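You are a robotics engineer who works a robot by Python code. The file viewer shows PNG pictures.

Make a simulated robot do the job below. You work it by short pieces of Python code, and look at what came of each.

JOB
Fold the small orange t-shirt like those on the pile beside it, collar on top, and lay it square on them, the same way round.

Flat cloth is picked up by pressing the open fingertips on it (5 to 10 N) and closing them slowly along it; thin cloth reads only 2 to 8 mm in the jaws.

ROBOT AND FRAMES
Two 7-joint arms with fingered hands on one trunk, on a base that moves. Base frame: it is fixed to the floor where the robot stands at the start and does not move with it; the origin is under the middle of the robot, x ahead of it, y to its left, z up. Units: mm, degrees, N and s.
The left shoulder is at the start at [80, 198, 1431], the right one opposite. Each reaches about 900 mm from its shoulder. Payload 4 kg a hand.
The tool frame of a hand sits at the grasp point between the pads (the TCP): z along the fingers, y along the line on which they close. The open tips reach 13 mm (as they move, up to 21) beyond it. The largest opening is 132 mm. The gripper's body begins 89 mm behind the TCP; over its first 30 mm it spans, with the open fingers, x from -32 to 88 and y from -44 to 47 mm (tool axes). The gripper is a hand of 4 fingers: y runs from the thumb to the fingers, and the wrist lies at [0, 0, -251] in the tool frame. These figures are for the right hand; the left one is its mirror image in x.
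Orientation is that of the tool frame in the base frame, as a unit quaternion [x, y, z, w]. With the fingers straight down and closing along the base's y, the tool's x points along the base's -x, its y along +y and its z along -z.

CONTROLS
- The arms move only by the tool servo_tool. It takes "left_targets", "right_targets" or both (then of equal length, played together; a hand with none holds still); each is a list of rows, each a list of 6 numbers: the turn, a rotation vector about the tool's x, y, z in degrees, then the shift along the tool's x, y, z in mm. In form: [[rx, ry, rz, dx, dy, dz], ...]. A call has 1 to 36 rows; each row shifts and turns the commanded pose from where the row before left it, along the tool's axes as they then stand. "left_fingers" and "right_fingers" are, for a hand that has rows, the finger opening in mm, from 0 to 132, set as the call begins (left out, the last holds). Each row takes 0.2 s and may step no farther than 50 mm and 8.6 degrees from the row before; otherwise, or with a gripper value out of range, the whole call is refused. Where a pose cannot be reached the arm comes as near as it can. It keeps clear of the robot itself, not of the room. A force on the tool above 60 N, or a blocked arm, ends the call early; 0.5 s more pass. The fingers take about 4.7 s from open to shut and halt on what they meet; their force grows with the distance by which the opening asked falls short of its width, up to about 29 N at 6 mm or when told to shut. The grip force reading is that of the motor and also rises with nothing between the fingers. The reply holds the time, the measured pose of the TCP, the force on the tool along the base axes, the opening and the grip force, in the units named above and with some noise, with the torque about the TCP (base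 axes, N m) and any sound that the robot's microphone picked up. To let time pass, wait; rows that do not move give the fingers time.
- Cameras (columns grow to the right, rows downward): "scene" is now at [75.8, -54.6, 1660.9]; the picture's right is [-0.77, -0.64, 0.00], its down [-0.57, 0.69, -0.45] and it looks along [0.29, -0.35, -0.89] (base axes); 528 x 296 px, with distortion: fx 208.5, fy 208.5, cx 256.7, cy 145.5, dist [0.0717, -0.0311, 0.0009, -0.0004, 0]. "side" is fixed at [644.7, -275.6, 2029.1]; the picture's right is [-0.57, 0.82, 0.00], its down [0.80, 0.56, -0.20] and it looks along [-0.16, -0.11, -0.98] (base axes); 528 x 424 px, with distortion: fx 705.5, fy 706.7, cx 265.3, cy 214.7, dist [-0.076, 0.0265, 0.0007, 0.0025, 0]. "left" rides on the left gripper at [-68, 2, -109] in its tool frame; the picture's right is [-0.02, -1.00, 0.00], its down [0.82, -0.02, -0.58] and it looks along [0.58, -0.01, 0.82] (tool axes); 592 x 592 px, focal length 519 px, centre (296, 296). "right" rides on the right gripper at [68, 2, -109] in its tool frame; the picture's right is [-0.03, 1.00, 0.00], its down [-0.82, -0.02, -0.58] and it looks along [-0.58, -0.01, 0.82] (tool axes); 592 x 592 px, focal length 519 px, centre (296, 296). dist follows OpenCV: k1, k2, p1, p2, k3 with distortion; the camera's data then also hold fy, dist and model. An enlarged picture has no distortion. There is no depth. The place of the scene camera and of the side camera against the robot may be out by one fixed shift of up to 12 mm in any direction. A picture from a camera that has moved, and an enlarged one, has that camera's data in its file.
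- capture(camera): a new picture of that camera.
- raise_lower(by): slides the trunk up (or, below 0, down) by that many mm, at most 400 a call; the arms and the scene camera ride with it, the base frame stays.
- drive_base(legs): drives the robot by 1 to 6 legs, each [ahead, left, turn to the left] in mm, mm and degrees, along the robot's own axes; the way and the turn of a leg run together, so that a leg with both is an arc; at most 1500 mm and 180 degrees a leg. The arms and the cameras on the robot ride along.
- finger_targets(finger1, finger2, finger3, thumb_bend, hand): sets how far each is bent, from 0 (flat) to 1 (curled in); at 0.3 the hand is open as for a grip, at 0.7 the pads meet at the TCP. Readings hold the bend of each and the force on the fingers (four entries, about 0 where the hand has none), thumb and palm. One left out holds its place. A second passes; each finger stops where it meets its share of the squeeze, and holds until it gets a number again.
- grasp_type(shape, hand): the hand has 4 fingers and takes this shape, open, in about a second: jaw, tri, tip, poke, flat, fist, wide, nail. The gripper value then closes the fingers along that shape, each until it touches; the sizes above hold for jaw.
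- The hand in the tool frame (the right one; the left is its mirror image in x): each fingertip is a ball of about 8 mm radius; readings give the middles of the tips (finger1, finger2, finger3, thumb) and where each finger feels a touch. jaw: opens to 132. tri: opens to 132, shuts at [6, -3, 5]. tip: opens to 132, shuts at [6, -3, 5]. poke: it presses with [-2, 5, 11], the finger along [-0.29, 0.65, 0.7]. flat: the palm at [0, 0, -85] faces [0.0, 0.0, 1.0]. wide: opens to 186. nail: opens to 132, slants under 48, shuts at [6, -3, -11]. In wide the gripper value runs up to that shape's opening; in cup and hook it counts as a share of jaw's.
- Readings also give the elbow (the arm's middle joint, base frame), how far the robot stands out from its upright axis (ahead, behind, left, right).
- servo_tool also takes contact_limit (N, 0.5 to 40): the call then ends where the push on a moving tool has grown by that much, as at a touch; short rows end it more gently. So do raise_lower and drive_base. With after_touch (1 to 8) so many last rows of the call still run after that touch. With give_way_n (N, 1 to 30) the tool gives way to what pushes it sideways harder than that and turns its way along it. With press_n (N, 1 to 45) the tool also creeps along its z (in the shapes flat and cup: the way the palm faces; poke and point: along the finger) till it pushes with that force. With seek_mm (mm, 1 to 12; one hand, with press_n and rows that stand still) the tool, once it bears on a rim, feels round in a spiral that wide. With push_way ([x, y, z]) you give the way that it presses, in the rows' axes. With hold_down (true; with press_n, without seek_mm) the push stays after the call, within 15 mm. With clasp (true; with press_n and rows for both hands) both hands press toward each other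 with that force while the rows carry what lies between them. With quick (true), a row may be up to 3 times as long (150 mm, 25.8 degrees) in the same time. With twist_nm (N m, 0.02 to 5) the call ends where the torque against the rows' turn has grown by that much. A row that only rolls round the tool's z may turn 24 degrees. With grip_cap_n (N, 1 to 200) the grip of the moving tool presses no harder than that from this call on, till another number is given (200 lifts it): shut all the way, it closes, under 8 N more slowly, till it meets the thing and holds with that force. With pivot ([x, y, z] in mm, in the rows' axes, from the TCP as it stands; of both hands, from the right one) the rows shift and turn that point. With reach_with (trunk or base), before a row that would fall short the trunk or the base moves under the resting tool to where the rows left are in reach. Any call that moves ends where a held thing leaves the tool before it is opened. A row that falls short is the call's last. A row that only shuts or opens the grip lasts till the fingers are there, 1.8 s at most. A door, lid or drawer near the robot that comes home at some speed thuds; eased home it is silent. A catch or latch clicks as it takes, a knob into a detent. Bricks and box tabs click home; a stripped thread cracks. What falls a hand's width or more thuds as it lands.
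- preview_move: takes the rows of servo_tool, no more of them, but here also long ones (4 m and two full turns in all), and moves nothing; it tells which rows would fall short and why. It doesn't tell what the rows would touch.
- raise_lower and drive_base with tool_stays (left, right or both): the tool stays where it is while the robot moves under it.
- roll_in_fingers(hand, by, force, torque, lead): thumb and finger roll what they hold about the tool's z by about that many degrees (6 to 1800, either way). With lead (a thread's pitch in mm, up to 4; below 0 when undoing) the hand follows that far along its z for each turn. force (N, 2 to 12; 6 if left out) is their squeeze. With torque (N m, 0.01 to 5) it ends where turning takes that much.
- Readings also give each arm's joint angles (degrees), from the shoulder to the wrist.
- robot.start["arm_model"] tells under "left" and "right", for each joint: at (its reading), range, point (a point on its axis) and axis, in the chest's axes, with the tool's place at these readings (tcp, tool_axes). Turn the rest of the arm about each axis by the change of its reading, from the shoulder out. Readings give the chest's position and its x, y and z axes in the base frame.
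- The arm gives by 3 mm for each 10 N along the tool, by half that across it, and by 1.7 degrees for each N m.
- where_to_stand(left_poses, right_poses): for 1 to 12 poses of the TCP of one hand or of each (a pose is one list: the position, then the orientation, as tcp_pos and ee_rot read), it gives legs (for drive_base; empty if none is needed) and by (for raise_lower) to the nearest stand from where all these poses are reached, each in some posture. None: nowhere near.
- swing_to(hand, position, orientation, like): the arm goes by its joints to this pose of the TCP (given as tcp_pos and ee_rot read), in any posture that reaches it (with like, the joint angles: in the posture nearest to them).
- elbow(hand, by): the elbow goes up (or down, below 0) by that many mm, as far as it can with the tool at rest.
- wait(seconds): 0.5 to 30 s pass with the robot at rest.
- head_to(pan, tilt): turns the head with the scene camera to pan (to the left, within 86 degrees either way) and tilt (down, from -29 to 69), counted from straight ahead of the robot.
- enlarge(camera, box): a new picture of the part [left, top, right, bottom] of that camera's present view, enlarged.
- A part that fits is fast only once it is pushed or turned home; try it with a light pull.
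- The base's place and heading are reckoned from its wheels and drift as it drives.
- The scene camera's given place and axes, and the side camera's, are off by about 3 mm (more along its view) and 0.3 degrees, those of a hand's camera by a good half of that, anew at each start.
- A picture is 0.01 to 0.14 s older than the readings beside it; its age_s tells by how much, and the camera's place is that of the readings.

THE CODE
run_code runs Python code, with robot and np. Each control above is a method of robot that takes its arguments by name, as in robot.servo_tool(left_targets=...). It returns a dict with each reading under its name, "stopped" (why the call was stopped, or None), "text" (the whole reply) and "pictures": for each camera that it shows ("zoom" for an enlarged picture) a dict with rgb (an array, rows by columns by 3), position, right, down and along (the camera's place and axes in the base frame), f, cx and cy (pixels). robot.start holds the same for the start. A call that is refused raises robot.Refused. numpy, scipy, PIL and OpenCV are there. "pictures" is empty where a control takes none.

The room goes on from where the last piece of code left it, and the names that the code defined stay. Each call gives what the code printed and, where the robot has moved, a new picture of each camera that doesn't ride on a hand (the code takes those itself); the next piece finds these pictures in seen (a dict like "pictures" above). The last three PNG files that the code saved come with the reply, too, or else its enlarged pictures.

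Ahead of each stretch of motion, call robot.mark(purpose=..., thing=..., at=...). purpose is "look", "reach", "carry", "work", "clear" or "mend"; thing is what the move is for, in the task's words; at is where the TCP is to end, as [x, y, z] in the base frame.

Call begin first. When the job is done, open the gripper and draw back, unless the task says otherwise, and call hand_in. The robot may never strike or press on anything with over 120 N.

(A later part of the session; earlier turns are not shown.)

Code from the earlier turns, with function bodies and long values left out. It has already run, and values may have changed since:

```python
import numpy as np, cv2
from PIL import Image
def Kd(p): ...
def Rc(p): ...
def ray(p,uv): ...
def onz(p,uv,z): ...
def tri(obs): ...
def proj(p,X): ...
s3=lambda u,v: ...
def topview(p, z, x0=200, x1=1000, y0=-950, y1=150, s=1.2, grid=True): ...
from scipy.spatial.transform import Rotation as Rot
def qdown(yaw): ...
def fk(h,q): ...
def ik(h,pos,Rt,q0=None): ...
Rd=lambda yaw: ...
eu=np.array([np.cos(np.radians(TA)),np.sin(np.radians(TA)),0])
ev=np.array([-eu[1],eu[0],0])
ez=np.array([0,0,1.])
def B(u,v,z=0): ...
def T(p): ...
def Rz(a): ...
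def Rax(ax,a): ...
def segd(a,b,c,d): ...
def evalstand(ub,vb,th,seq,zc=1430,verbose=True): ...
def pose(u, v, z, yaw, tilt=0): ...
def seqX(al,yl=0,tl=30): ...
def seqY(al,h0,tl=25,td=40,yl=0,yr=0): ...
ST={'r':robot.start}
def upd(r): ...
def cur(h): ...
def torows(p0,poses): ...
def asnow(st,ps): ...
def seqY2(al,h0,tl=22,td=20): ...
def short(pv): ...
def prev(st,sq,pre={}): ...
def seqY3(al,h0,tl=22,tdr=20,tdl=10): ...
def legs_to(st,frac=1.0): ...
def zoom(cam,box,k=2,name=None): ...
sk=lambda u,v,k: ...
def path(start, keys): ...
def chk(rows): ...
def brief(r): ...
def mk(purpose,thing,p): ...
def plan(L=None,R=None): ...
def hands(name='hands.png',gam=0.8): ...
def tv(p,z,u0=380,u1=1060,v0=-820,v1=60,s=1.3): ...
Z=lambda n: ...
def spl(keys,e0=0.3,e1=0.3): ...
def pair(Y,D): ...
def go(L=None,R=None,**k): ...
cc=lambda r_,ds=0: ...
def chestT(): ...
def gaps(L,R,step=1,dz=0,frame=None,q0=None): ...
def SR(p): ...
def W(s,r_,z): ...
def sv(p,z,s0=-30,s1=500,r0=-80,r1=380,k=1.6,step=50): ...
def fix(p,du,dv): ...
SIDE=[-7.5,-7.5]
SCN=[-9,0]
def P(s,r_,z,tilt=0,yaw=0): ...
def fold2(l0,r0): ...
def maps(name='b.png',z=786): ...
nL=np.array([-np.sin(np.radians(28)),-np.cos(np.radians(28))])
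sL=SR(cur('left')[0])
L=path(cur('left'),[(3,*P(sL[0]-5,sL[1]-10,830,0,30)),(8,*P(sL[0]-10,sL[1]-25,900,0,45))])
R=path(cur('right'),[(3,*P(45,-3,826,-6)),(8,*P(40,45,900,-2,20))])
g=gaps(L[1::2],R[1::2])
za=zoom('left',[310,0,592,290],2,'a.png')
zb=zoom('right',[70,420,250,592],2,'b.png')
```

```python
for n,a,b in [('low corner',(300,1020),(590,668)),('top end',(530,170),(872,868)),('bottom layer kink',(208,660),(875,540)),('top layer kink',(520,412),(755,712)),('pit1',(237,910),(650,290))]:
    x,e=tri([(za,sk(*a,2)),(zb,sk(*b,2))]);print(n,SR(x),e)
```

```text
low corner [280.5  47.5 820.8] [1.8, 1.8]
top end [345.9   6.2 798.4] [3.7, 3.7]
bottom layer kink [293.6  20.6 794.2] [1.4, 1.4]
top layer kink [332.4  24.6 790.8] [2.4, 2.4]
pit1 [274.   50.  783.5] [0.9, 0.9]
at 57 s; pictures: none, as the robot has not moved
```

```python
A3=15.6;c3=np.array([np.cos(np.radians(A3)),np.sin(np.radians(A3))]);n3=np.array([-c3[1],c3[0]])
H3=T(W(17,35,0))[:2]-17*c3   # strip axis at s=0
def Q(s,side,z,tilt=0,half=52):
    # side +1 left, -1 right; tilt + = fingers point back to the robot
    p=H3+s*c3+side*half*n3;return pose(p[0],p[1],z,A3+90,tilt)
print(H3)
for back,dz in [(160,0),(185,0),(205,-100)]:
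    pb=H3-back*c3;st=(pb[0],pb[1],A3)
    sq=[(n,{'left':Q(s,1,z-dz,t),'right':Q(s,-1,z-dz,t)}) for n,s,z,t in [('hov',65,880,0),('pinch',65,798,0),('up',150,900,0),('top',240,950,5),('dn',355,820,5),('brush',440,815,-5),('p4',268,808,0),('hang',268,1030,-10)]]
    print(st);evalstand(*st,sq)
    sq2=[(n,{h:(lambda a:(lambda fr:(fr[1]@(a[0]-np.array([0,0,1428]))+fr[0],fr[1]@a[1]))(chestT()))(asnow(st,p[h])) for h in p}) for n,p in sq]
    print(short(robot.preview_move(left_targets=torows(cur('left'),[p['left'] for n,p in sq2]),right_targets=torows(cur('right'),[p['right'] for n,p in sq2]))))
pb,Rb=chestT()
for h in ['left','right']:print(h,Rb.T@(cur(h)[0]-pb))
```

```text
[ 451.6 -321.6]
(np.float64(297.46570524657335), np.float64(-364.67370753987245), 15.6)
hov      l e0 r364 [-45 -37  26 110 138 121   3] r e0 r363 [-45 -40  30 107 139 120   4] gap 104
pinch    l e0 r434 [-45 -31  17  99 148 102  13] r e0 r433 [-45 -33  21  96 149 101  13] gap 104
up       l e0 r391 [-32 -30  36  97 134 128 -14] r e0 r390 [-32 -32  40  94 135 127 -13] gap 104
top      l e0 r439 [-23 -17  49  74 124 145 -34] r e0 r438 [-23 -19  52  72 126 143 -33] gap 104
dn       l e0 r601 [-18  20  16  43 150 102 -14] r e0 r601 [-17  20  18  42 150 102 -14] gap 104
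brush    l e0 r636 [-16  39   2  30 156  79  -5] r e0 r636 [-16  38   3  29 156  78  -6] gap 104
p4       l e0 r530 [-23  -3  20  69 147 105 -10] r e0 r530 [-22  -4  22  68 147 104 -10] gap 104
hang     l e0 r372 [-26 -27  63  82 121 140 -30] r e0 r371 [-25 -27  64  81 122 139 -30] gap 104
every row is in reach
(np.float64(273.3866410766319), np.float64(-371.3967030552541), 15.6)
hov      l e0 r375 [-41 -34  27 107 138 123  -2] r e0 r374 [-40 -37  31 104 139 121  -1] gap 104
pinch    l e0 r443 [-41 -28  17  96 148 103   8] r e0 r442 [-40 -30  21  94 148 102   8] gap 104
up       l e0 r406 [-30 -26  36  93 134 129 -16] r e0 r406 [-29 -28  39  91 135 127 -16] gap 104
top      l e0 r459 [-22 -11  46  71 125 144 -35] r e0 r458 [-21 -13  49  69 126 143 -34] gap 104
dn       l e0 r620 [-17  30  10  37 152  97 -13] r e0 r620 [-17  29  11  36 152  97 -13] gap 104
brush    l e7 r647 [-16  56 -12  19 160  67  -2] r e7 r647 [-15  56 -12  19 160  67  -2] gap 107
p4       l e73 r635 [-22  65 -24   4 162  63   5] r e73 r634 [-22  65 -24   4 162  63   5] gap 38
hang     l e190 r635 [-24  87 -24   4 146  98  -3] r e190 r634 [-24  87 -24   4 146  98  -4] gap 4
left hand would fall short: row 6 (row 6: the arm is stretched; short by 12.0 mm and 1.0 degrees; the last pose is in reach with the trunk moved by -50.0 mm; with reach_with the robot looks for a place from which the rows are in reach)
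right hand would fall short: row 6 (row 6: the arm is stretched; short by 9.0 mm and 1.0 degrees; another posture of the arm reaches the last pose; with reach_with the robot looks for a place from which the rows are in reach)
(np.float64(254.12338974067873), np.float64(-376.7750994675594), 15.6)
hov      l e0 r313 [-37 -32  35 115 108 162 -35] r e0 r312 [-37 -41  49 106 118 150 -25] gap 104
pinch    l e0 r370 [-37 -27  19 112 132 131 -11] r e0 r370 [-37 -35  33 103 135 127  -8] gap 104
up       l e0 r361 [-28 -31  58  88 114 155 -38] r e0 r360 [-28 -35  65  83 119 149 -33] gap 104
top      l e0 r435 [-21 -15  75  53 110 162 -51] r e0 r435 [-20 -16  77  51 113 159 -48] gap 104
dn       l e0 r585 [-16  22  31  37 142 117 -23] r e0 r585 [-16  21  33  35 143 116 -23] gap 104
brush    l e0 r623 [-15  39  15  30 150  95 -13] r e0 r623 [-15  39  16  28 150  94 -13] gap 104
p4       l e0 r501 [-20  -5  41  63 138 123 -22] r e0 r500 [-20  -6  43  61 138 122 -22] gap 104
hang     l e0 r384 [-23 -23  90  55 114 149 -41] r e0 r383 [-22 -23  91  55 115 149 -40] gap 104
every row is in reach
left [ 300.7  315.8 -531.5]
right [ 198.6   86.8 -531.4]
at 57 s; pictures: scene, side
```

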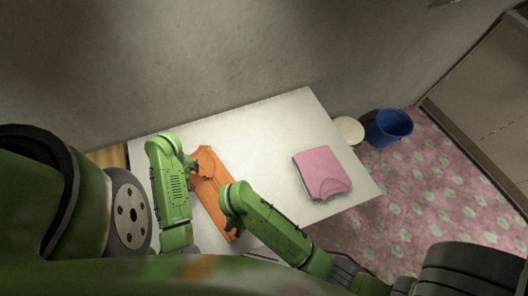

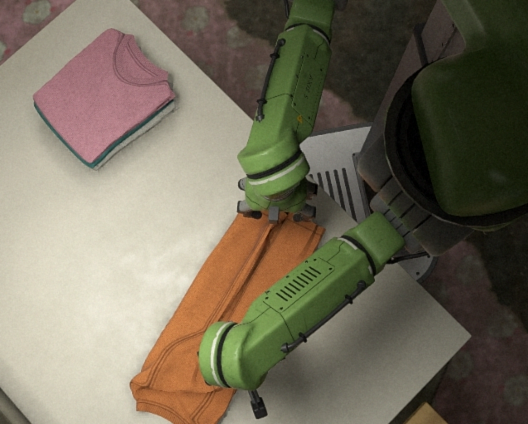

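```python
def Q(s,side,z,tilt=0,half=56,lean=2.5,off=0):
    # side +1 left, -1 right; tilt + = fingers point back to the robot; lean: wrists apart
    p=H3+s*c3+(side*half+off)*n3
    pp,Rm=pose(p[0],p[1],z,A3+90,tilt)
    return pp,Rax(B(c3[0],c3[1]),-side*lean)@Rm
print('lean check',T(Q(65,1,800)[1][:,2])[:2]@n3)
pbB=H3-160*c3;stB=(pbB[0],pbB[1],A3)
x,y,hd=ST['r']['robot x, y, heading']
def fromstand(st,ps):
    p,Rm=asnow(st,ps);x,y,hd=ST['r']['robot x, y, heading'];return Rz(hd)@p+np.array([x,y,0]),Rz(hd)@Rm
hvL=fromstand(stB,Q(65,1,868));hvR=fromstand(stB,Q(65,-1,868));print(T(hvL[0]),T(hvR[0]))
L=path(cur('left'),[(4,*P(293,38,835,0,32)),(7,*P(290,36,806,0,30)),(15,*P(262,-12,804.5,0,30)),(19,*P(245,-18,862,0,33)),(28,*hvL)])
R=path(cur('right'),[(14,*hvR)]);R+= [R[-1]]*14
print(gaps(L,R,2))
kw=plan(L,R)
```

```text
lean check -0.043619387365336014
[ 491.7 -357.3  868. ] [ 429.1 -450.1  868. ]
[(168, 2, 3, 0, 0), (184, 2, 3, 0, 0), (210, 2, 3, 0, 0), (239, 2, 3, 0, 0), (267, 2, 3, 0, 0), (289, 2, 3, 0, 0), (301, 2, 3, 0, 0), (302, 2, 3, 0, 0), (302, 2, 3, 0, 0), (302, 2, 2, 0, 0), (290, 2, 2, 0, 0), (222, 3, 3, 0, 0), (156, 3, 3, 0, 0), (112, 3, 3, 0, 0)]
{'left_targets': (np.float64(4.0), np.float64(35.4), 28), 'right_targets': (np.float64(1.5), np.float64(14.4), 28)} left hand would fall short: row 21, 22, 23, 24, 25, 26, 27, 28 (row 21: the arm would meet the robot's body; short by 9.0 mm and 0.0 degrees; no clear posture reaches the last pose from here; it does with the base -100.0 mm ahead and 0.0 to the left and the trunk moved by -150.0; it does with the tool turned by [-21.0, -21.0, 1.0] degrees about the base axes; with reach_with the robot looks for a place from which the rows are in reach)
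at 57 s; pictures: scene, side
```

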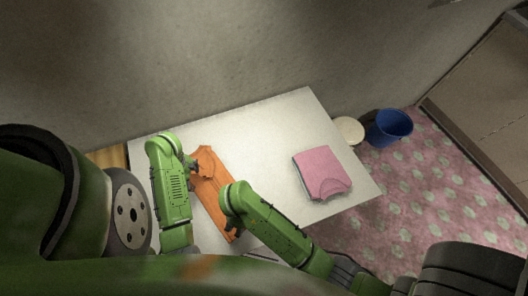

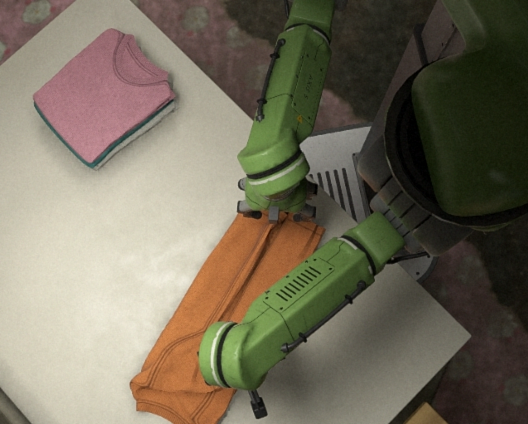

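```python
L=path(cur('left'),[(4,*P(293,38,835,0,32)),(7,*P(290,36,806,0,30)),(15,*P(262,-12,804.5,0,30)),(18,*P(258,-12,845,0,32)),(23,*pose(650,-320,868,54)),(30,*hvL)])
R=path(cur('right'),[(14,*hvR)]);R+= [R[-1]]*16
print(gaps(L,R,2))
kw=plan(L,R)
```

```text
[(168, 2, 3, 0, 0), (184, 2, 3, 0, 0), (210, 2, 3, 0, 0), (239, 2, 3, 0, 0), (267, 2, 3, 0, 0), (289, 2, 3, 0, 0), (301, 2, 3, 0, 0), (301, 2, 3, 0, 0), (302, 2, 3, 0, 0), (295, 2, 3, 0, 0), (265, 2, 3, 0, 0), (239, 3, 3, 0, 0), (189, 3, 3, 0, 0), (140, 3, 3, 0, 0), (112, 3, 3, 0, 0)]
{'left_targets': (np.float64(4.0), np.float64(37.7), 30), 'right_targets': (np.float64(1.5), np.float64(14.4), 30)} every row is in reach
at 57 s; pictures: scene, side
```

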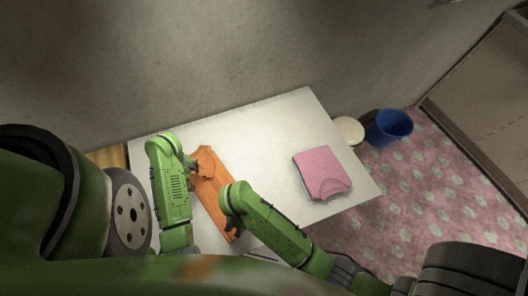

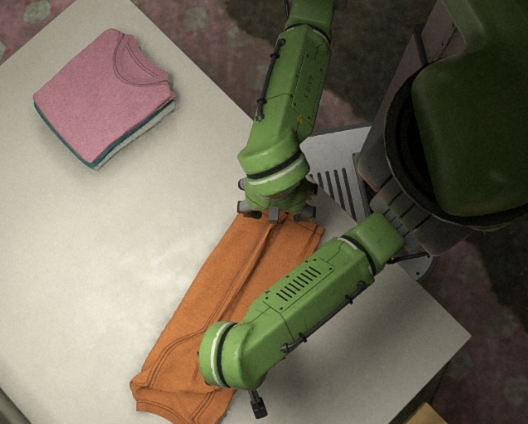

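```python
mk('work','orange t-shirt',L[14][0])
r=go(L[:19],R[:19])
hl,hr=hands()
ms,mc=maps()
zc2=zoom('scene',[175,140,235,195],2.5,'c.png')
```

```text
stopped None t 61.8
left uvz [ 675.9 -202.9  852.3] zax [0.0, 0.0, -1.0] F [-0.5, 0.4, -1.3] w 49.6 g 0.1 ff [0.0, 0.0, 0.1, 0.1, 0.1, 0.0]
right uvz [ 429.9 -450.8  867.9] zax [0.03, 0.04, -1.0] F [-0.3, 0.7, -1.8] w 50.5 g 0.1 ff [0.1, 0.0, 0.0, 0.1, 0.1, 0.0]
  > left joints allow a turn about the tool's z of: [110.0, -240.0]
  > right joints allow a turn about the tool's z of: [170.0, -180.0]
  > stops so far: 1
at 62 s; pictures: scene, side, hands.png, b.png, c.png
```

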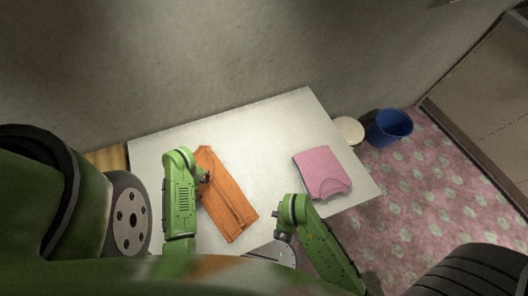

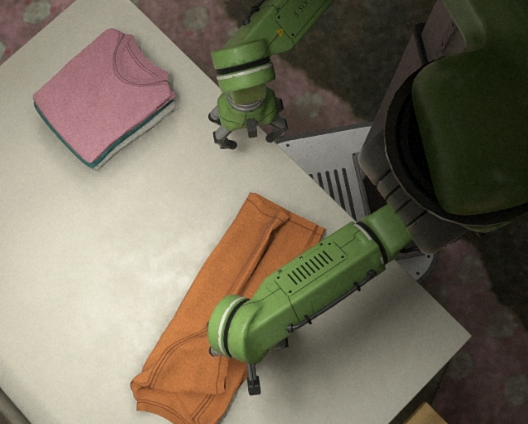

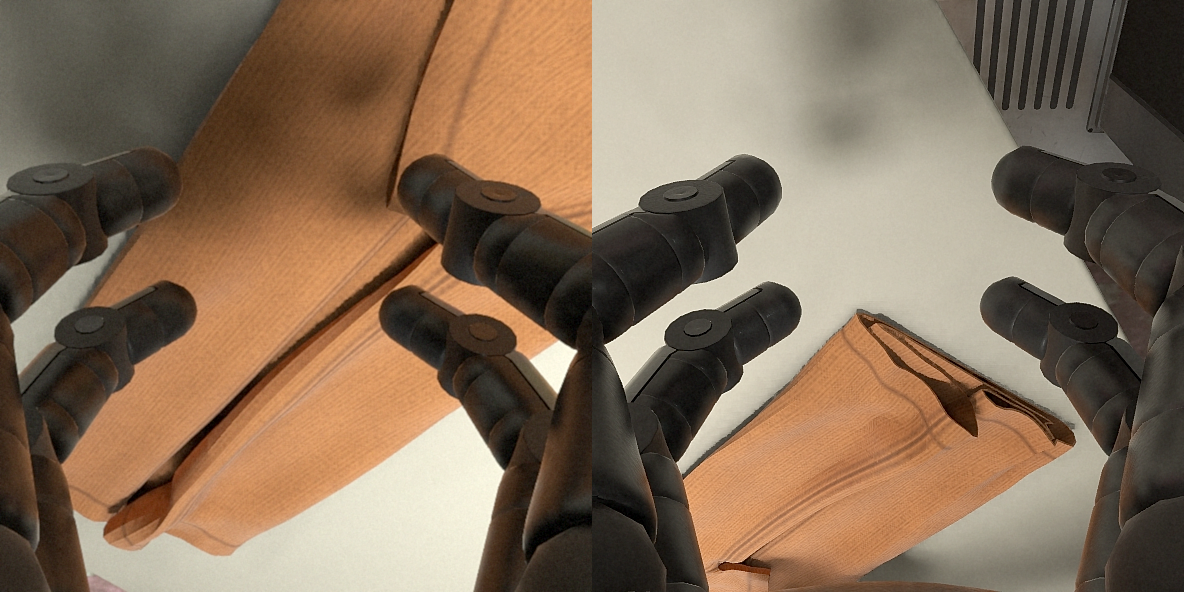

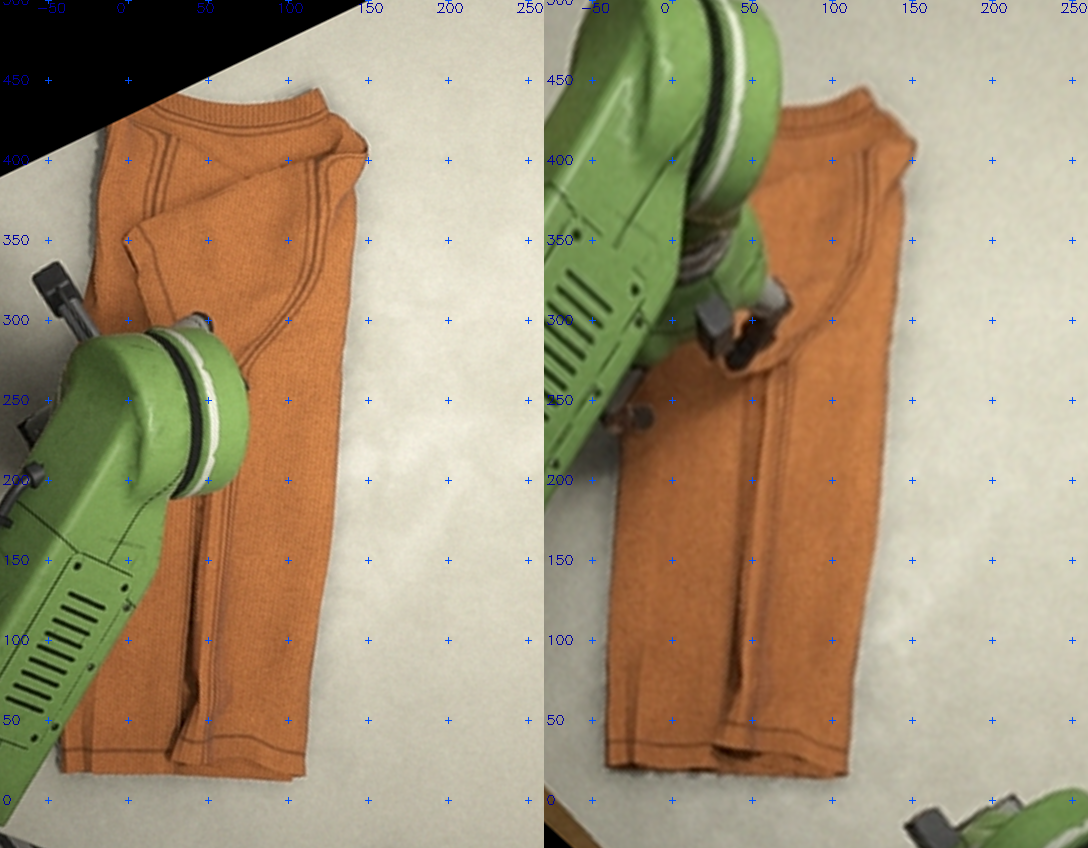

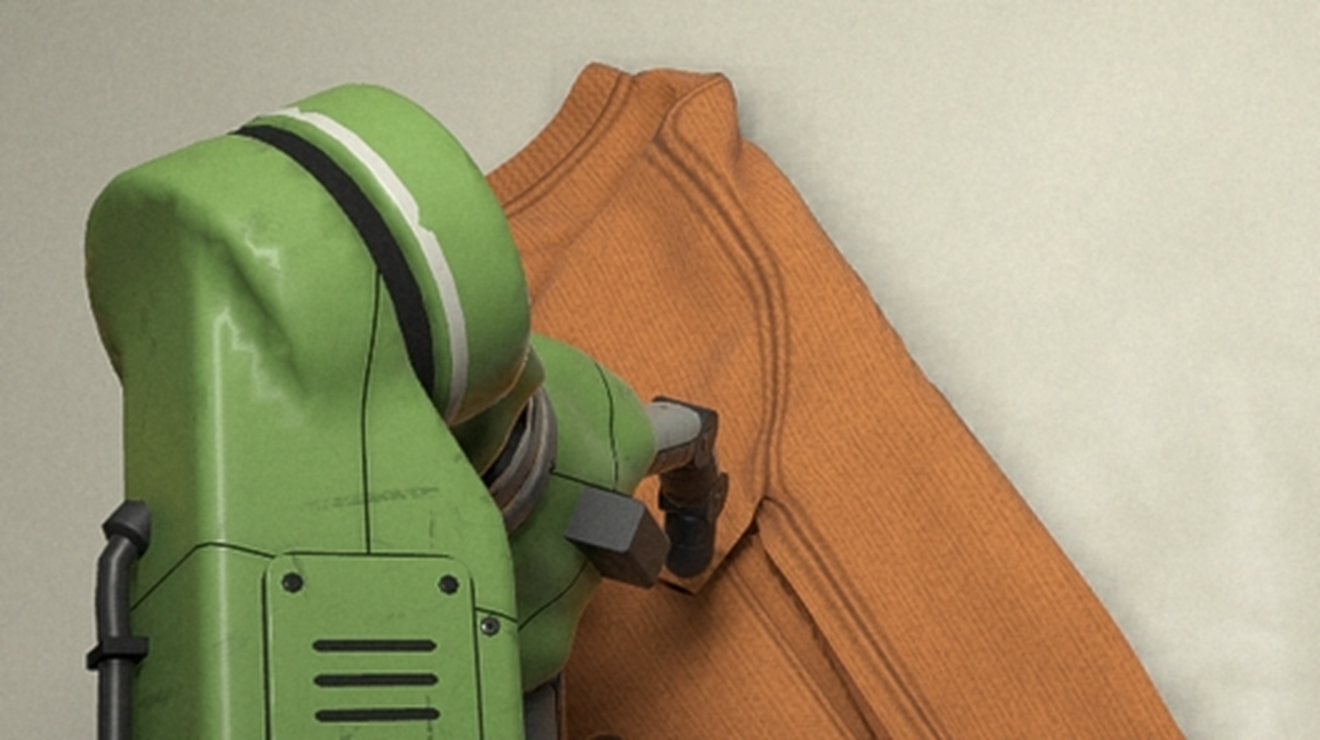

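```python
mk('reach','orange t-shirt',Q(65,1,868)[0])
r=go(L[19:],None)
assert r['stopped'] is None
lg=legs_to(stB);print(lg)
r=upd(robot.drive_base(legs=lg));brief(r);print(r['robot x, y, heading'],T(np.r_[r['robot x, y, heading'][:2],0]))
hl,hr=hands()
ms,mc=maps()
```

```text
stopped None t 64.5
left uvz [ 491.9 -357.9  868. ] zax [-0.03, -0.03, -1.0] F [0.6, 0.2, -0.3] w 49.6 g 0.1 ff [0.0, 0.1, 0.0, 0.0, 0.0, 0.1]
right uvz [ 429.8 -450.8  867.9] zax [0.03, 0.04, -1.0] F [-0.3, 0.5, -1.9] w 50.5 g 0.0 ff [0.0, 0.1, 0.0, 0.0, 0.0, 0.0]
  > left joints allow a turn about the tool's z of: [180.0, -160.0]
  > stops so far: 1
[[38.368956386196935, -84.51097102108727, 49.6]]
stopped None t 67.0
left uvz [ 500.9 -254.7  867.4] zax [0.01, -0.04, -1.0] F [-0.1, 0.2, -0.9] w 49.6 g 0.0 ff [0.1, 0.0, 0.0, 0.1, 0.0, 0.1]
right uvz [ 530.8 -362.2  867.8] zax [-0.01, 0.05, -1.0] F [-1.4, 1.8, -0.1] w 50.5 g 0.1 ff [0.0, 0.0, 0.0, 0.0, 0.0, 0.0]
  > stops so far: 1
[229.1, -415.0, 4.5] [ 302.2 -365.2    0. ]
at 67 s; pictures: scene, side, hands.png, b.png
```

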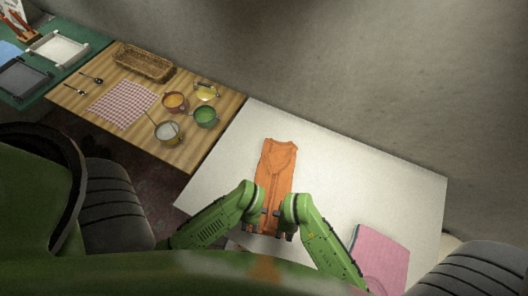

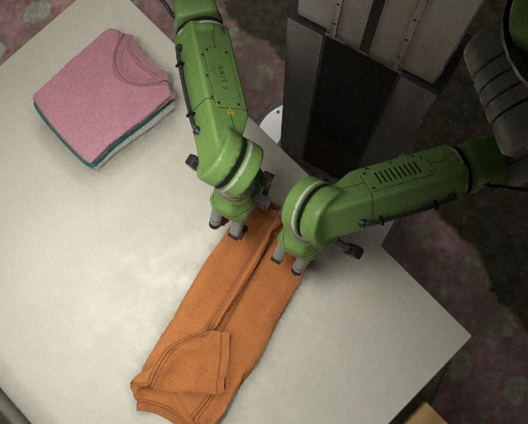

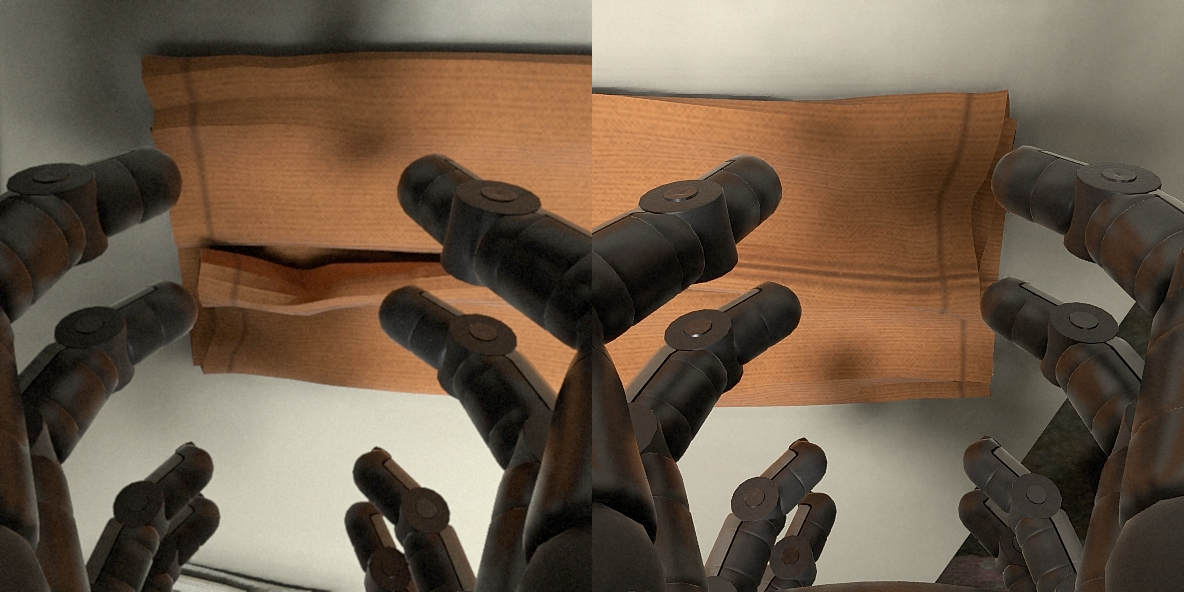

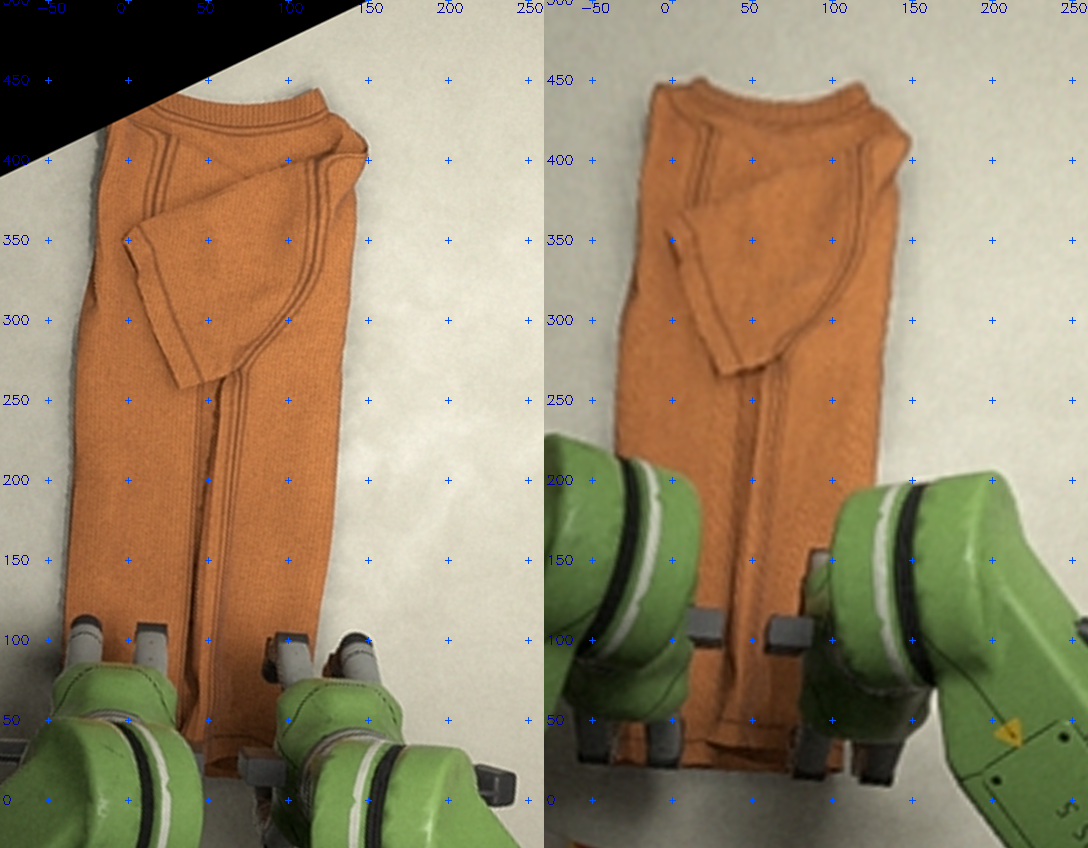

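```python
def SM(p): q=T(p)[:2]-H3; return np.array([q@c3,q@n3,p[2]])
for n,a,b in [('left corner',(142,57),(990-592,396)),('right corner',(203,373),(1008-592,90))]:
    x,e=tri([(hl,a),(hr,b)]);print(n,SM(x),e)
print('L cam',SM(onz(hl,(142,57),787)),SM(onz(hl,(370,52),785)),SM(onz(hl,(590,56),785)),'flap1 edge',SM(onz(hl,(182,248),786)))
print('R cam',SM(onz(hr,(1008-592,90),788)),SM(onz(hr,(1016-592,125),783)),SM(onz(hr,(800-592,100),785)),SM(onz(hr,(2,93),785)),'flap2 top',SM(onz(hr,(968-592,200),792)))
print('TCP',SM(cur('left')[0]),SM(cur('right')[0]))
for s_,r_ in [(445,119),(450,17),(405,149),(445,-12),(250,-33),(250,132),(15,110),(17,-42)]: print((s_,r_),SM(W(s_,r_,786)))
def mv(p,z,s0=-20,s1=500,m0=-130,m1=130,k=1.6,step=50):
    Wd=int((m1-m0)*k);H=int((s1-s0)*k)
    jj,ii=np.meshgrid(np.arange(Wd),np.arange(H))
    q=H3+(s1-ii/k).reshape(-1,1)*c3+(m1-jj/k).reshape(-1,1)*n3
    X=q[:,:1]*eu+q[:,1:]*ev+z*ez
    uv=proj(p,X).reshape(H,Wd,2).astype(np.float32)
    im=cv2.remap(p['rgb'],uv[...,0],uv[...,1],cv2.INTER_CUBIC)
    for x in range(int(np.ceil(s0/step)*step),int(s1)+1,step):
        i=int((s1-x)*k)
        for y in range(int(np.ceil(m0/step)*step),int(m1)+1,step):
            cv2.drawMarker(im,(int((m1-y)*k),i),(0,80,255),cv2.MARKER_CROSS,7,1)
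        cv2.putText(im,str(x),(2,i+4),0,0.45,(0,0,160),1)
    for y in range(int(np.ceil(m0/step)*step),int(m1)+1,step):
        cv2.putText(im,str(y),(int((m1-y)*k)-12,12),0,0.45,(0,0,160),1)
    return im
Image.fromarray(np.hstack([mv(hl,786,-10,160,-100,100,3,25),mv(hr,786,-10,160,-100,100,3,25)])).save('a.png')
```

```text
left corner [ 13.7  80.7 788.9] [1.2, 1.2]
right corner [ 20.8 -76.1 782.4] [1.2, 1.2]
L cam [ 12.   80.2 787. ] [ 88.7  83.8 785. ] [163.  85. 785.] flap1 edge [ 17.4   3.9 786. ]
R cam [ 23.3 -77.8 788. ] [ 17.8 -63.6 783. ] [ 96.3 -75.6 785. ] [168.7 -80.1 785. ] flap2 top [ 34.9 -37.9 792. ]
TCP [ 65.5  51.2 867.4] [ 65.4 -60.3 867.8]
(445, 119) [450.2 -50.9 786. ]
(450, 17) [447.3  51.2 786. ]
(405, 149) [412.6 -83.9 786. ]
(445, -12) [440.1  79.7 786. ]
(250, -33) [244.1  85.7 786. ]
(250, 132) [256.8 -78.8 786. ]
(15, 110) [ 20.8 -74.9 786. ]
(17, -42) [ 11.1  76.8 786. ]
at 67 s; pictures: a.png
```

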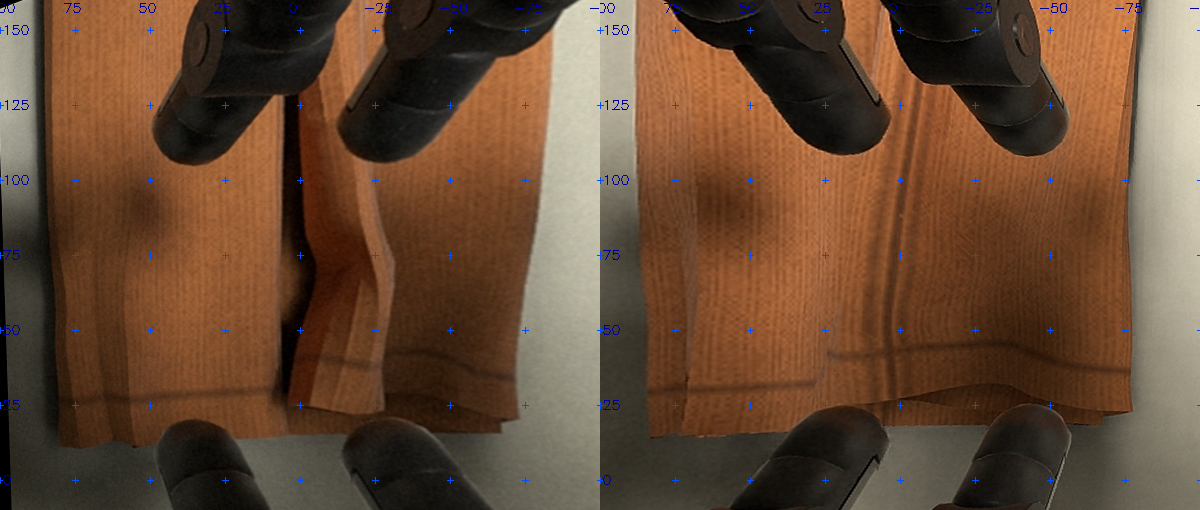

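```python
L=path(cur('left'),[(5,*Q(60,1,803,off=2))]);R=path(cur('right'),[(5,*Q(71,-1,803,off=2))])
mk('reach','orange t-shirt',L[-1][0])
r=go(L,R,left_fingers=54,right_fingers=54)
mk('work','orange t-shirt',Q(60,1,799,off=2)[0])
r=upd(robot.servo_tool(left_targets=Z(5),right_targets=Z(5),press_n=9));brief(r)
print(SM(cur('left')[0]),SM(cur('right')[0]))
hl,hr=hands()
```

```text
stopped None t 68.4
left uvz [ 493.2 -249.6  804.2] zax [0.01, -0.04, -1.0] F [0.5, 0.4, 1.7] w 53.1 g 0.1 ff [0.0, 0.0, 0.0, 0.1, 0.0, 0.0]
right uvz [ 534.4 -354.5  804.9] zax [-0.01, 0.05, -1.0] F [-0.9, 0.6, 0.1] w 53.8 g 0.0 ff [0.0, 0.0, 0.1, 0.0, 0.0, 0.0]
  > left joints allow a turn about the tool's z of: [180.0, -160.0]
  > right joints allow a turn about the tool's z of: [160.0, -180.0]
  > stops so far: 1
stopped None t 69.9
left uvz [ 492.9 -250.2  797.7] zax [0.01, -0.04, -1.0] F [1.0, -0.2, 2.7] w 53.1 g 0.0 ff [0.0, 0.0, 0.0, 0.1, 0.0, 0.0]
right uvz [ 534.2 -353.9  797. ] zax [-0.01, 0.05, -1.0] F [0.4, 1.6, 9.9] w 52.8 g 0.0 ff [0.0, 0.0, 0.0, 0.1, 0.0, 0.0]
  > left joints allow a turn about the tool's z of: [180.0, -160.0]
  > right joints allow a turn about the tool's z of: [160.0, -180.0]
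  > stops so far: 1
[ 59.   57.7 797.7] [ 70.9 -53.3 797. ]
at 70 s; pictures: scene, side, hands.png
```

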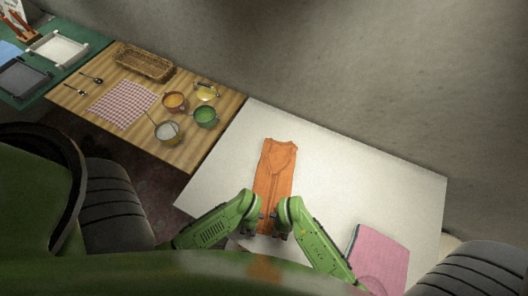

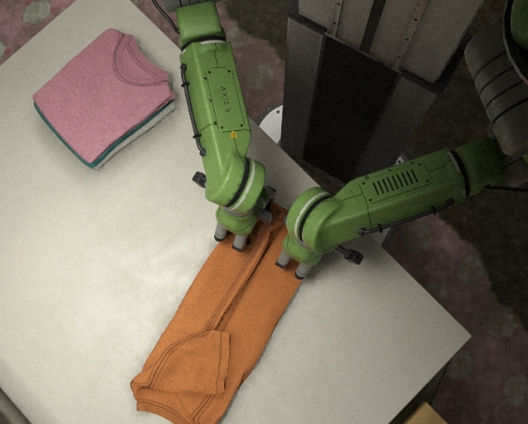

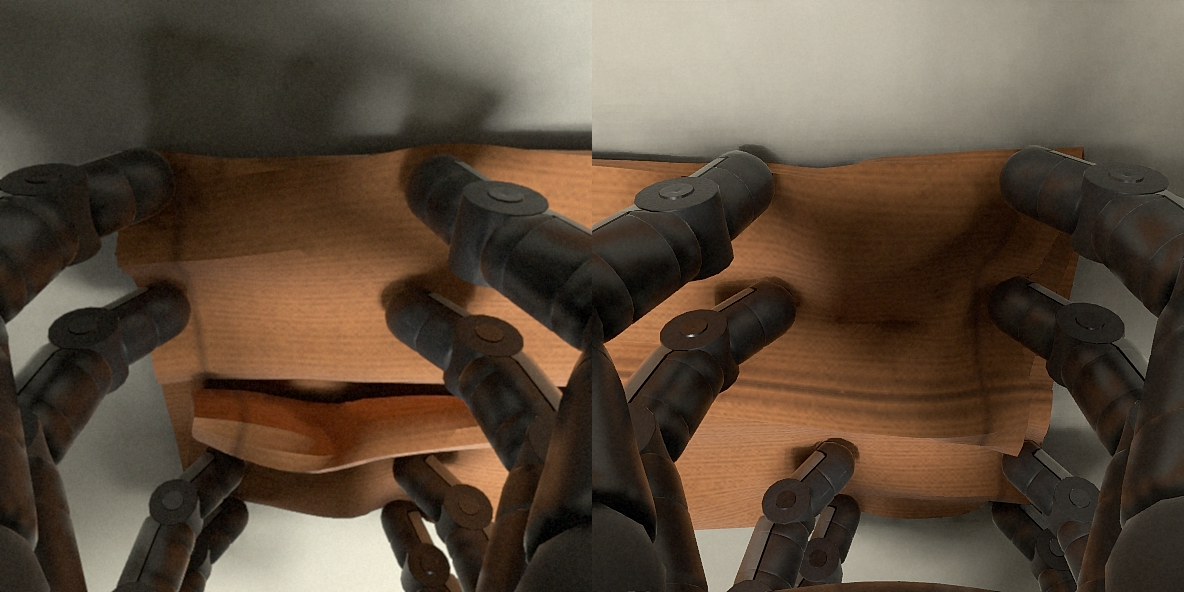

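```python
def lev(h,side,d):
    p,Rm=cur(h);Rn=Rax(B(c3[0],c3[1]),side*d)@Rm
    return [float(x) for x in np.r_[np.degrees(Rot.from_matrix(Rm.T@Rn).as_rotvec()),0,0,0]]
r=upd(robot.servo_tool(left_targets=[lev('left',1,1.6)]+Z(3),right_targets=[lev('right',-1,1.8)]+Z(3),press_n=9));brief(r)
rows=[[0,0,0,0,-2.6,0]]*10+Z(3)
r=upd(robot.servo_tool(left_targets=rows,right_targets=rows,press_n=9,left_fingers=0,right_fingers=0));brief(r)
print(SM(cur('left')[0]),SM(cur('right')[0]),r['left_fingertips'],r['right_fingertips'])
hl,hr=hands()
```

```text
stopped None t 71.6
left uvz [ 493.1 -250.4  796.8] zax [0.0, -0.02, -1.0] F [-0.4, 2.3, 9.2] w 53.1 g 0.0 ff [0.0, 0.0, 0.0, 0.0, 0.0, 0.0]
right uvz [ 533.9 -353.5  797.2] zax [-0.01, 0.02, -1.0] F [-0.8, -1.6, 8.0] w 53.2 g 0.1 ff [0.1, 0.0, 0.0, 0.0, 0.0, 0.1]
  > left joints allow a turn about the tool's z of: [180.0, -160.0]
  > right joints allow a turn about the tool's z of: [160.0, -180.0]
  > stops so far: 1
stopped None t 74.8
left uvz [ 518.7 -243.9  795.9] zax [0.0, -0.02, -1.0] F [-0.1, 0.3, 8.9] w 1.6 g 29.2 ff [0.0, 0.1, 0.1, 0.1, 0.1, 0.1]
right uvz [ 558.1 -346.3  796.6] zax [-0.01, 0.02, -1.0] F [-1.7, 1.1, 6.2] w 0.5 g 28.8 ff [0.0, 0.0, 0.0, 0.0, 0.0, 0.0]
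  > left joints allow a turn about the tool's z of: [180.0, -160.0]
  > right joints allow a turn about the tool's z of: [160.0, -180.0]
  > stops so far: 1
[ 85.6  56.8 795.9] [ 96.  -52.4 796.6] [[-17.9, 12.2, 4.6], [17.6, 16.1, 4.5], [17.7, -4.0, 3.7], [-17.8, -4.7, 5.2]] [[18.3, 12.4, 5.0], [-18.3, 14.6, 3.3], [-18.1, -3.4, 4.0], [17.7, -3.8, 4.3]]
at 75 s; pictures: scene, side, hands.png
```

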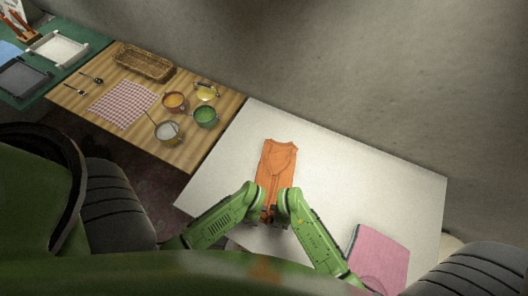

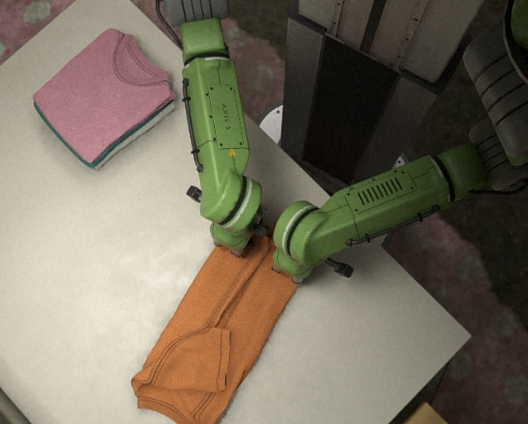

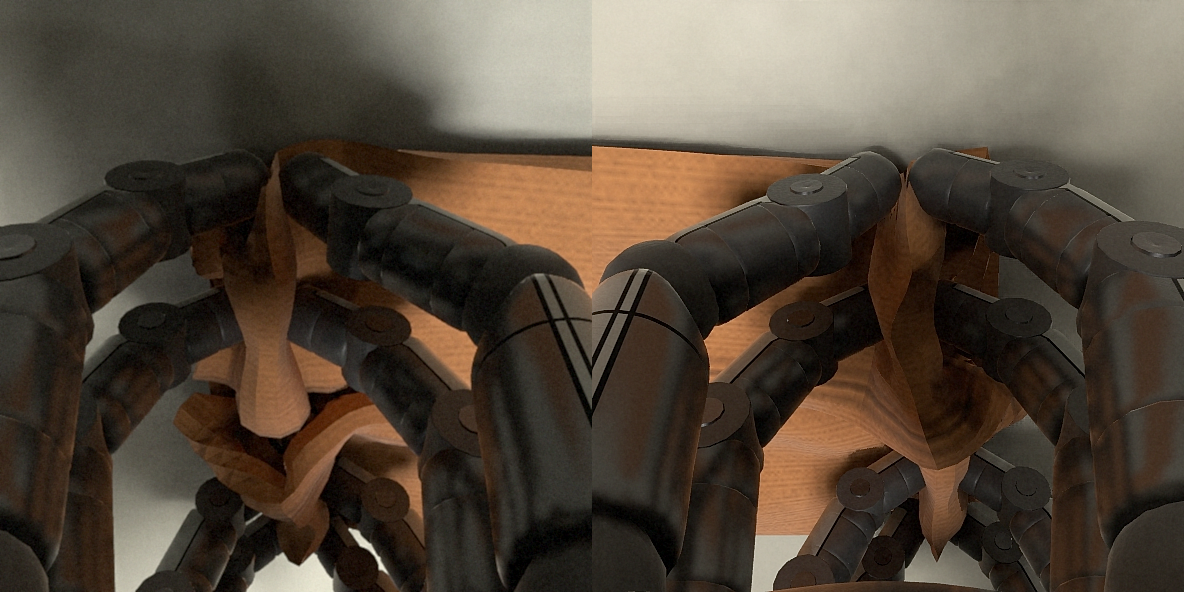

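```python
def arc3(side,ds):
    return path(cur('left' if side>0 else 'right'),[(5,*Q(140+ds,side,872,0,55.5,1.8,2.3)),(10,*Q(222,side,930,3,55.5,2.2,2.3)),(15,*Q(298-ds,side,888,5,55.5,2.2,2)),(20,*Q(350-ds,side,818,5,55.5,2.2,1.5))])
L=arc3(1,-5);R=arc3(-1,5)
kw=plan(L,R)
mk('work','orange t-shirt',L[-1][0])
r=go(L[:10],R[:10])
hl,hr=hands()
za=zoom('side',[110,170,340,424],2,'a.png')
zc2=zoom('scene',[225,125,325,225],2.5,'c.png')
```

```text
{'left_targets': (np.float64(0.8), np.float64(23.4), 20), 'right_targets': (np.float64(0.8), np.float64(22.0), 20)} every row is in reach
stopped None t 77.7
left uvz [ 649.6 -205.6  928. ] zax [-0.04, -0.05, -1.0] F [-1.8, 1.1, -0.8] w 1.5 g 29.0 ff [0.1, 0.0, 0.1, 0.1, 0.0, 0.0]
right uvz [ 680.3 -312.9  927.7] zax [-0.06, 0.02, -1.0] F [-1.4, 1.8, 0.2] w 0.4 g 28.6 ff [0.0, 0.0, 0.0, 0.1, 0.1, 0.0]
  > left joints allow a turn about the tool's z of: [150.0, -210.0]
  > right joints allow a turn about the tool's z of: [210.0, -150.0]
  > stops so far: 1
at 78 s; pictures: scene, side, hands.png, a.png, c.png
```

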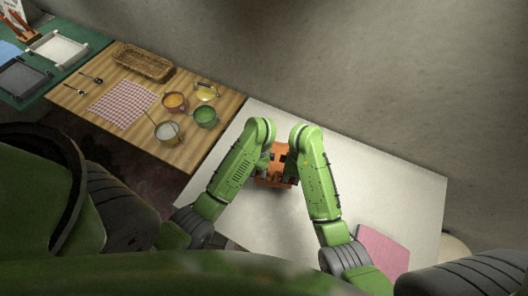

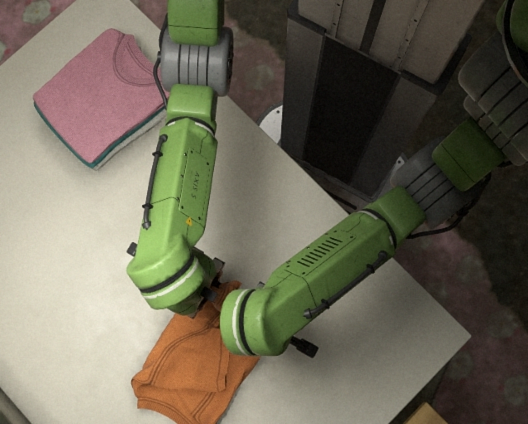

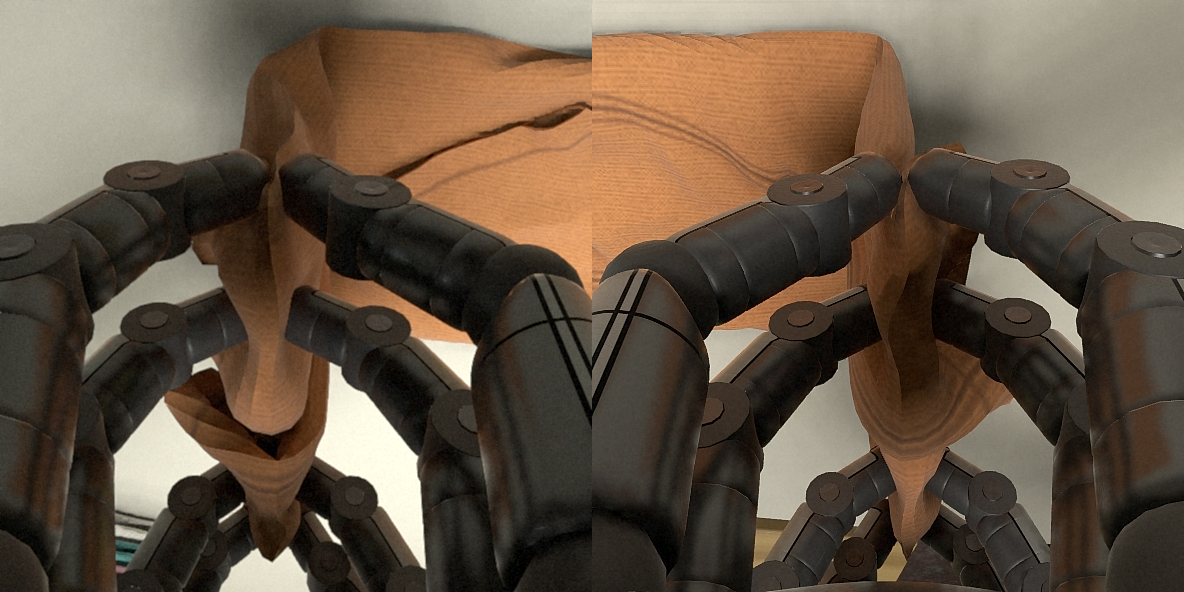

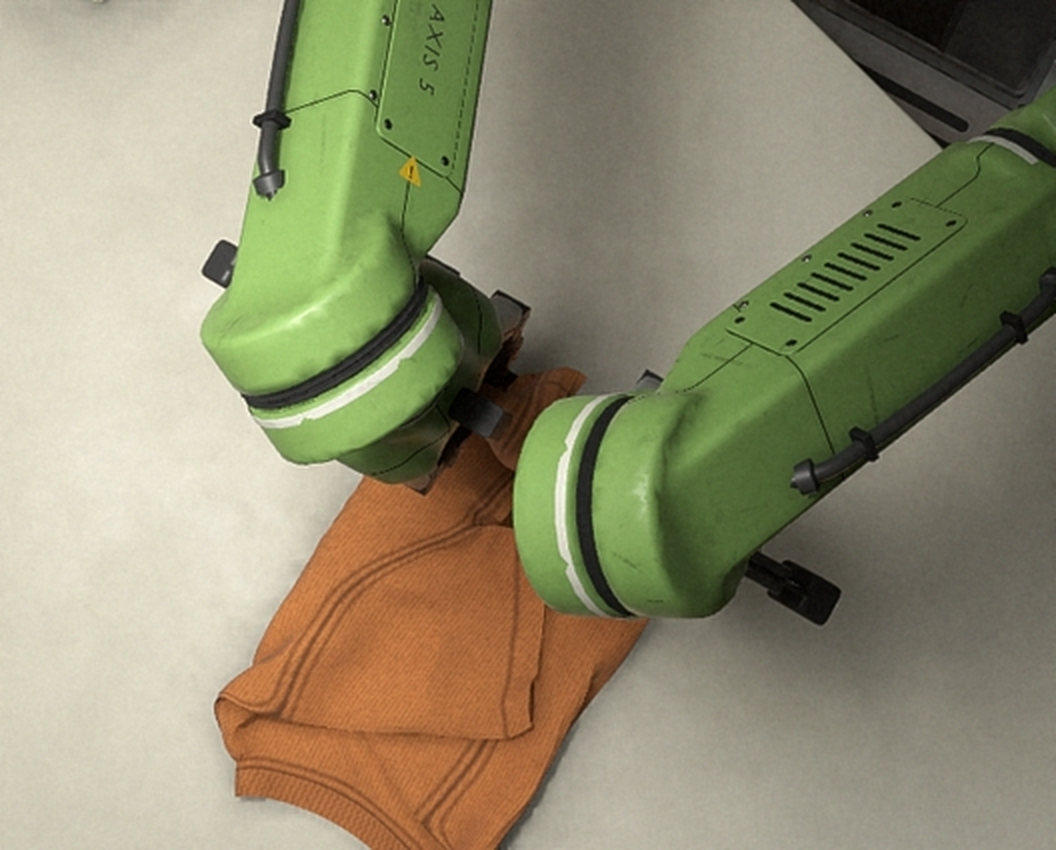

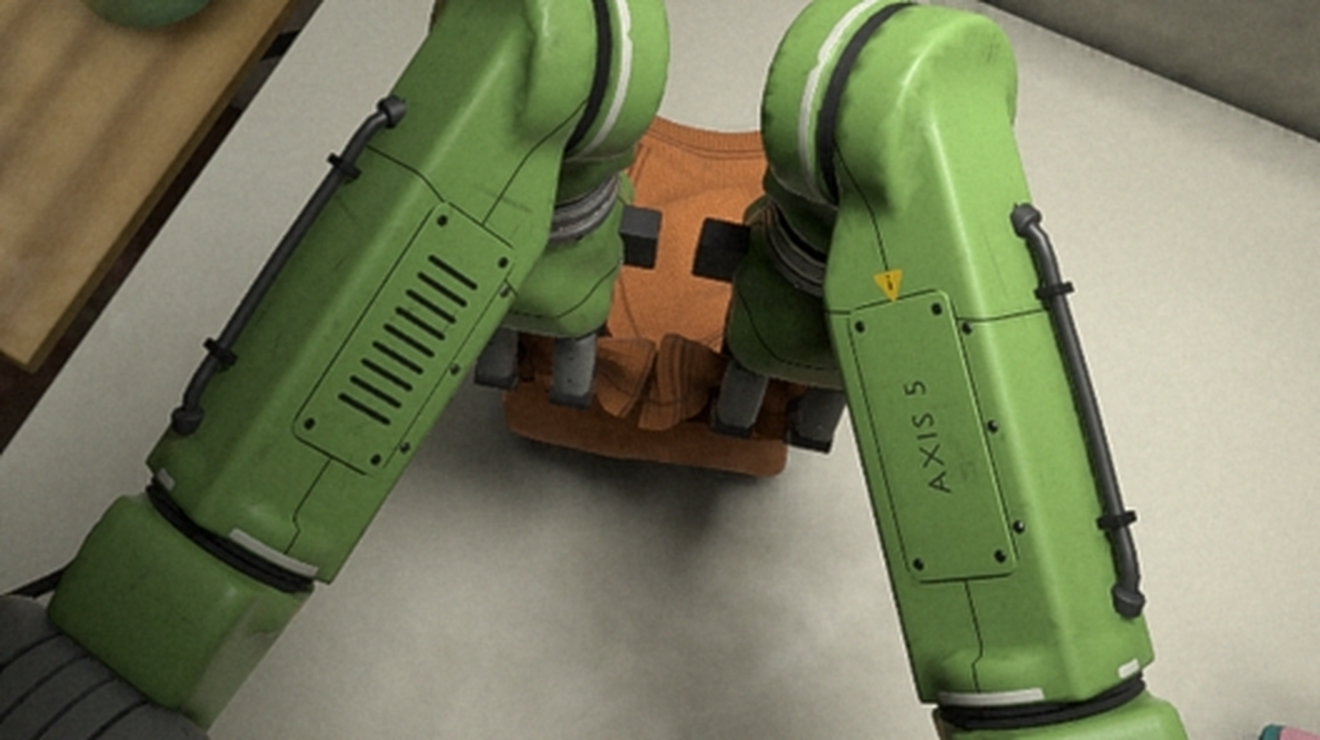

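```python
r=go(L[10:19],R[10:19])
print(SM(cur('left')[0]),SM(cur('right')[0]))
hl,hr=hands()
def maps2(name='b.png',z=790,**k):
    a=zoom('side',[50,130,440,424]);b=zoom('scene',[225,120,335,235])
    Image.fromarray(np.hstack([mv(fix(a,*SIDE),z,**k),mv(fix(b,*SCN),z,**k)])).save(name);return a,b
ms,mc=maps2(s0=150,k=2.2)
Image.fromarray(mc['rgb']).resize((1320,740),Image.LANCZOS).save('c.png')
```

```text
stopped None t 80.8
left uvz [ 773.7 -172.5  825.2] zax [-0.07, -0.06, -1.0] F [-1.9, -0.9, 1.0] w 1.5 g 29.1 ff [0.0, 0.1, 0.1, 0.0, 0.0, 0.0]
right uvz [ 794.1 -282.   826.5] zax [-0.09, 0.01, -1.0] F [0.2, 1.7, 0.4] w 0.5 g 28.6 ff [0.0, 0.0, 0.1, 0.1, 0.1, 0.1]
  > left joints allow a turn about the tool's z of: [150.0, -190.0]
  > right joints allow a turn about the tool's z of: [190.0, -150.0]
  > stops so far: 1
[350.4  57.1 825.2] [340.5 -53.9 826.5]
at 81 s; pictures: scene, side, hands.png, b.png, c.png
```

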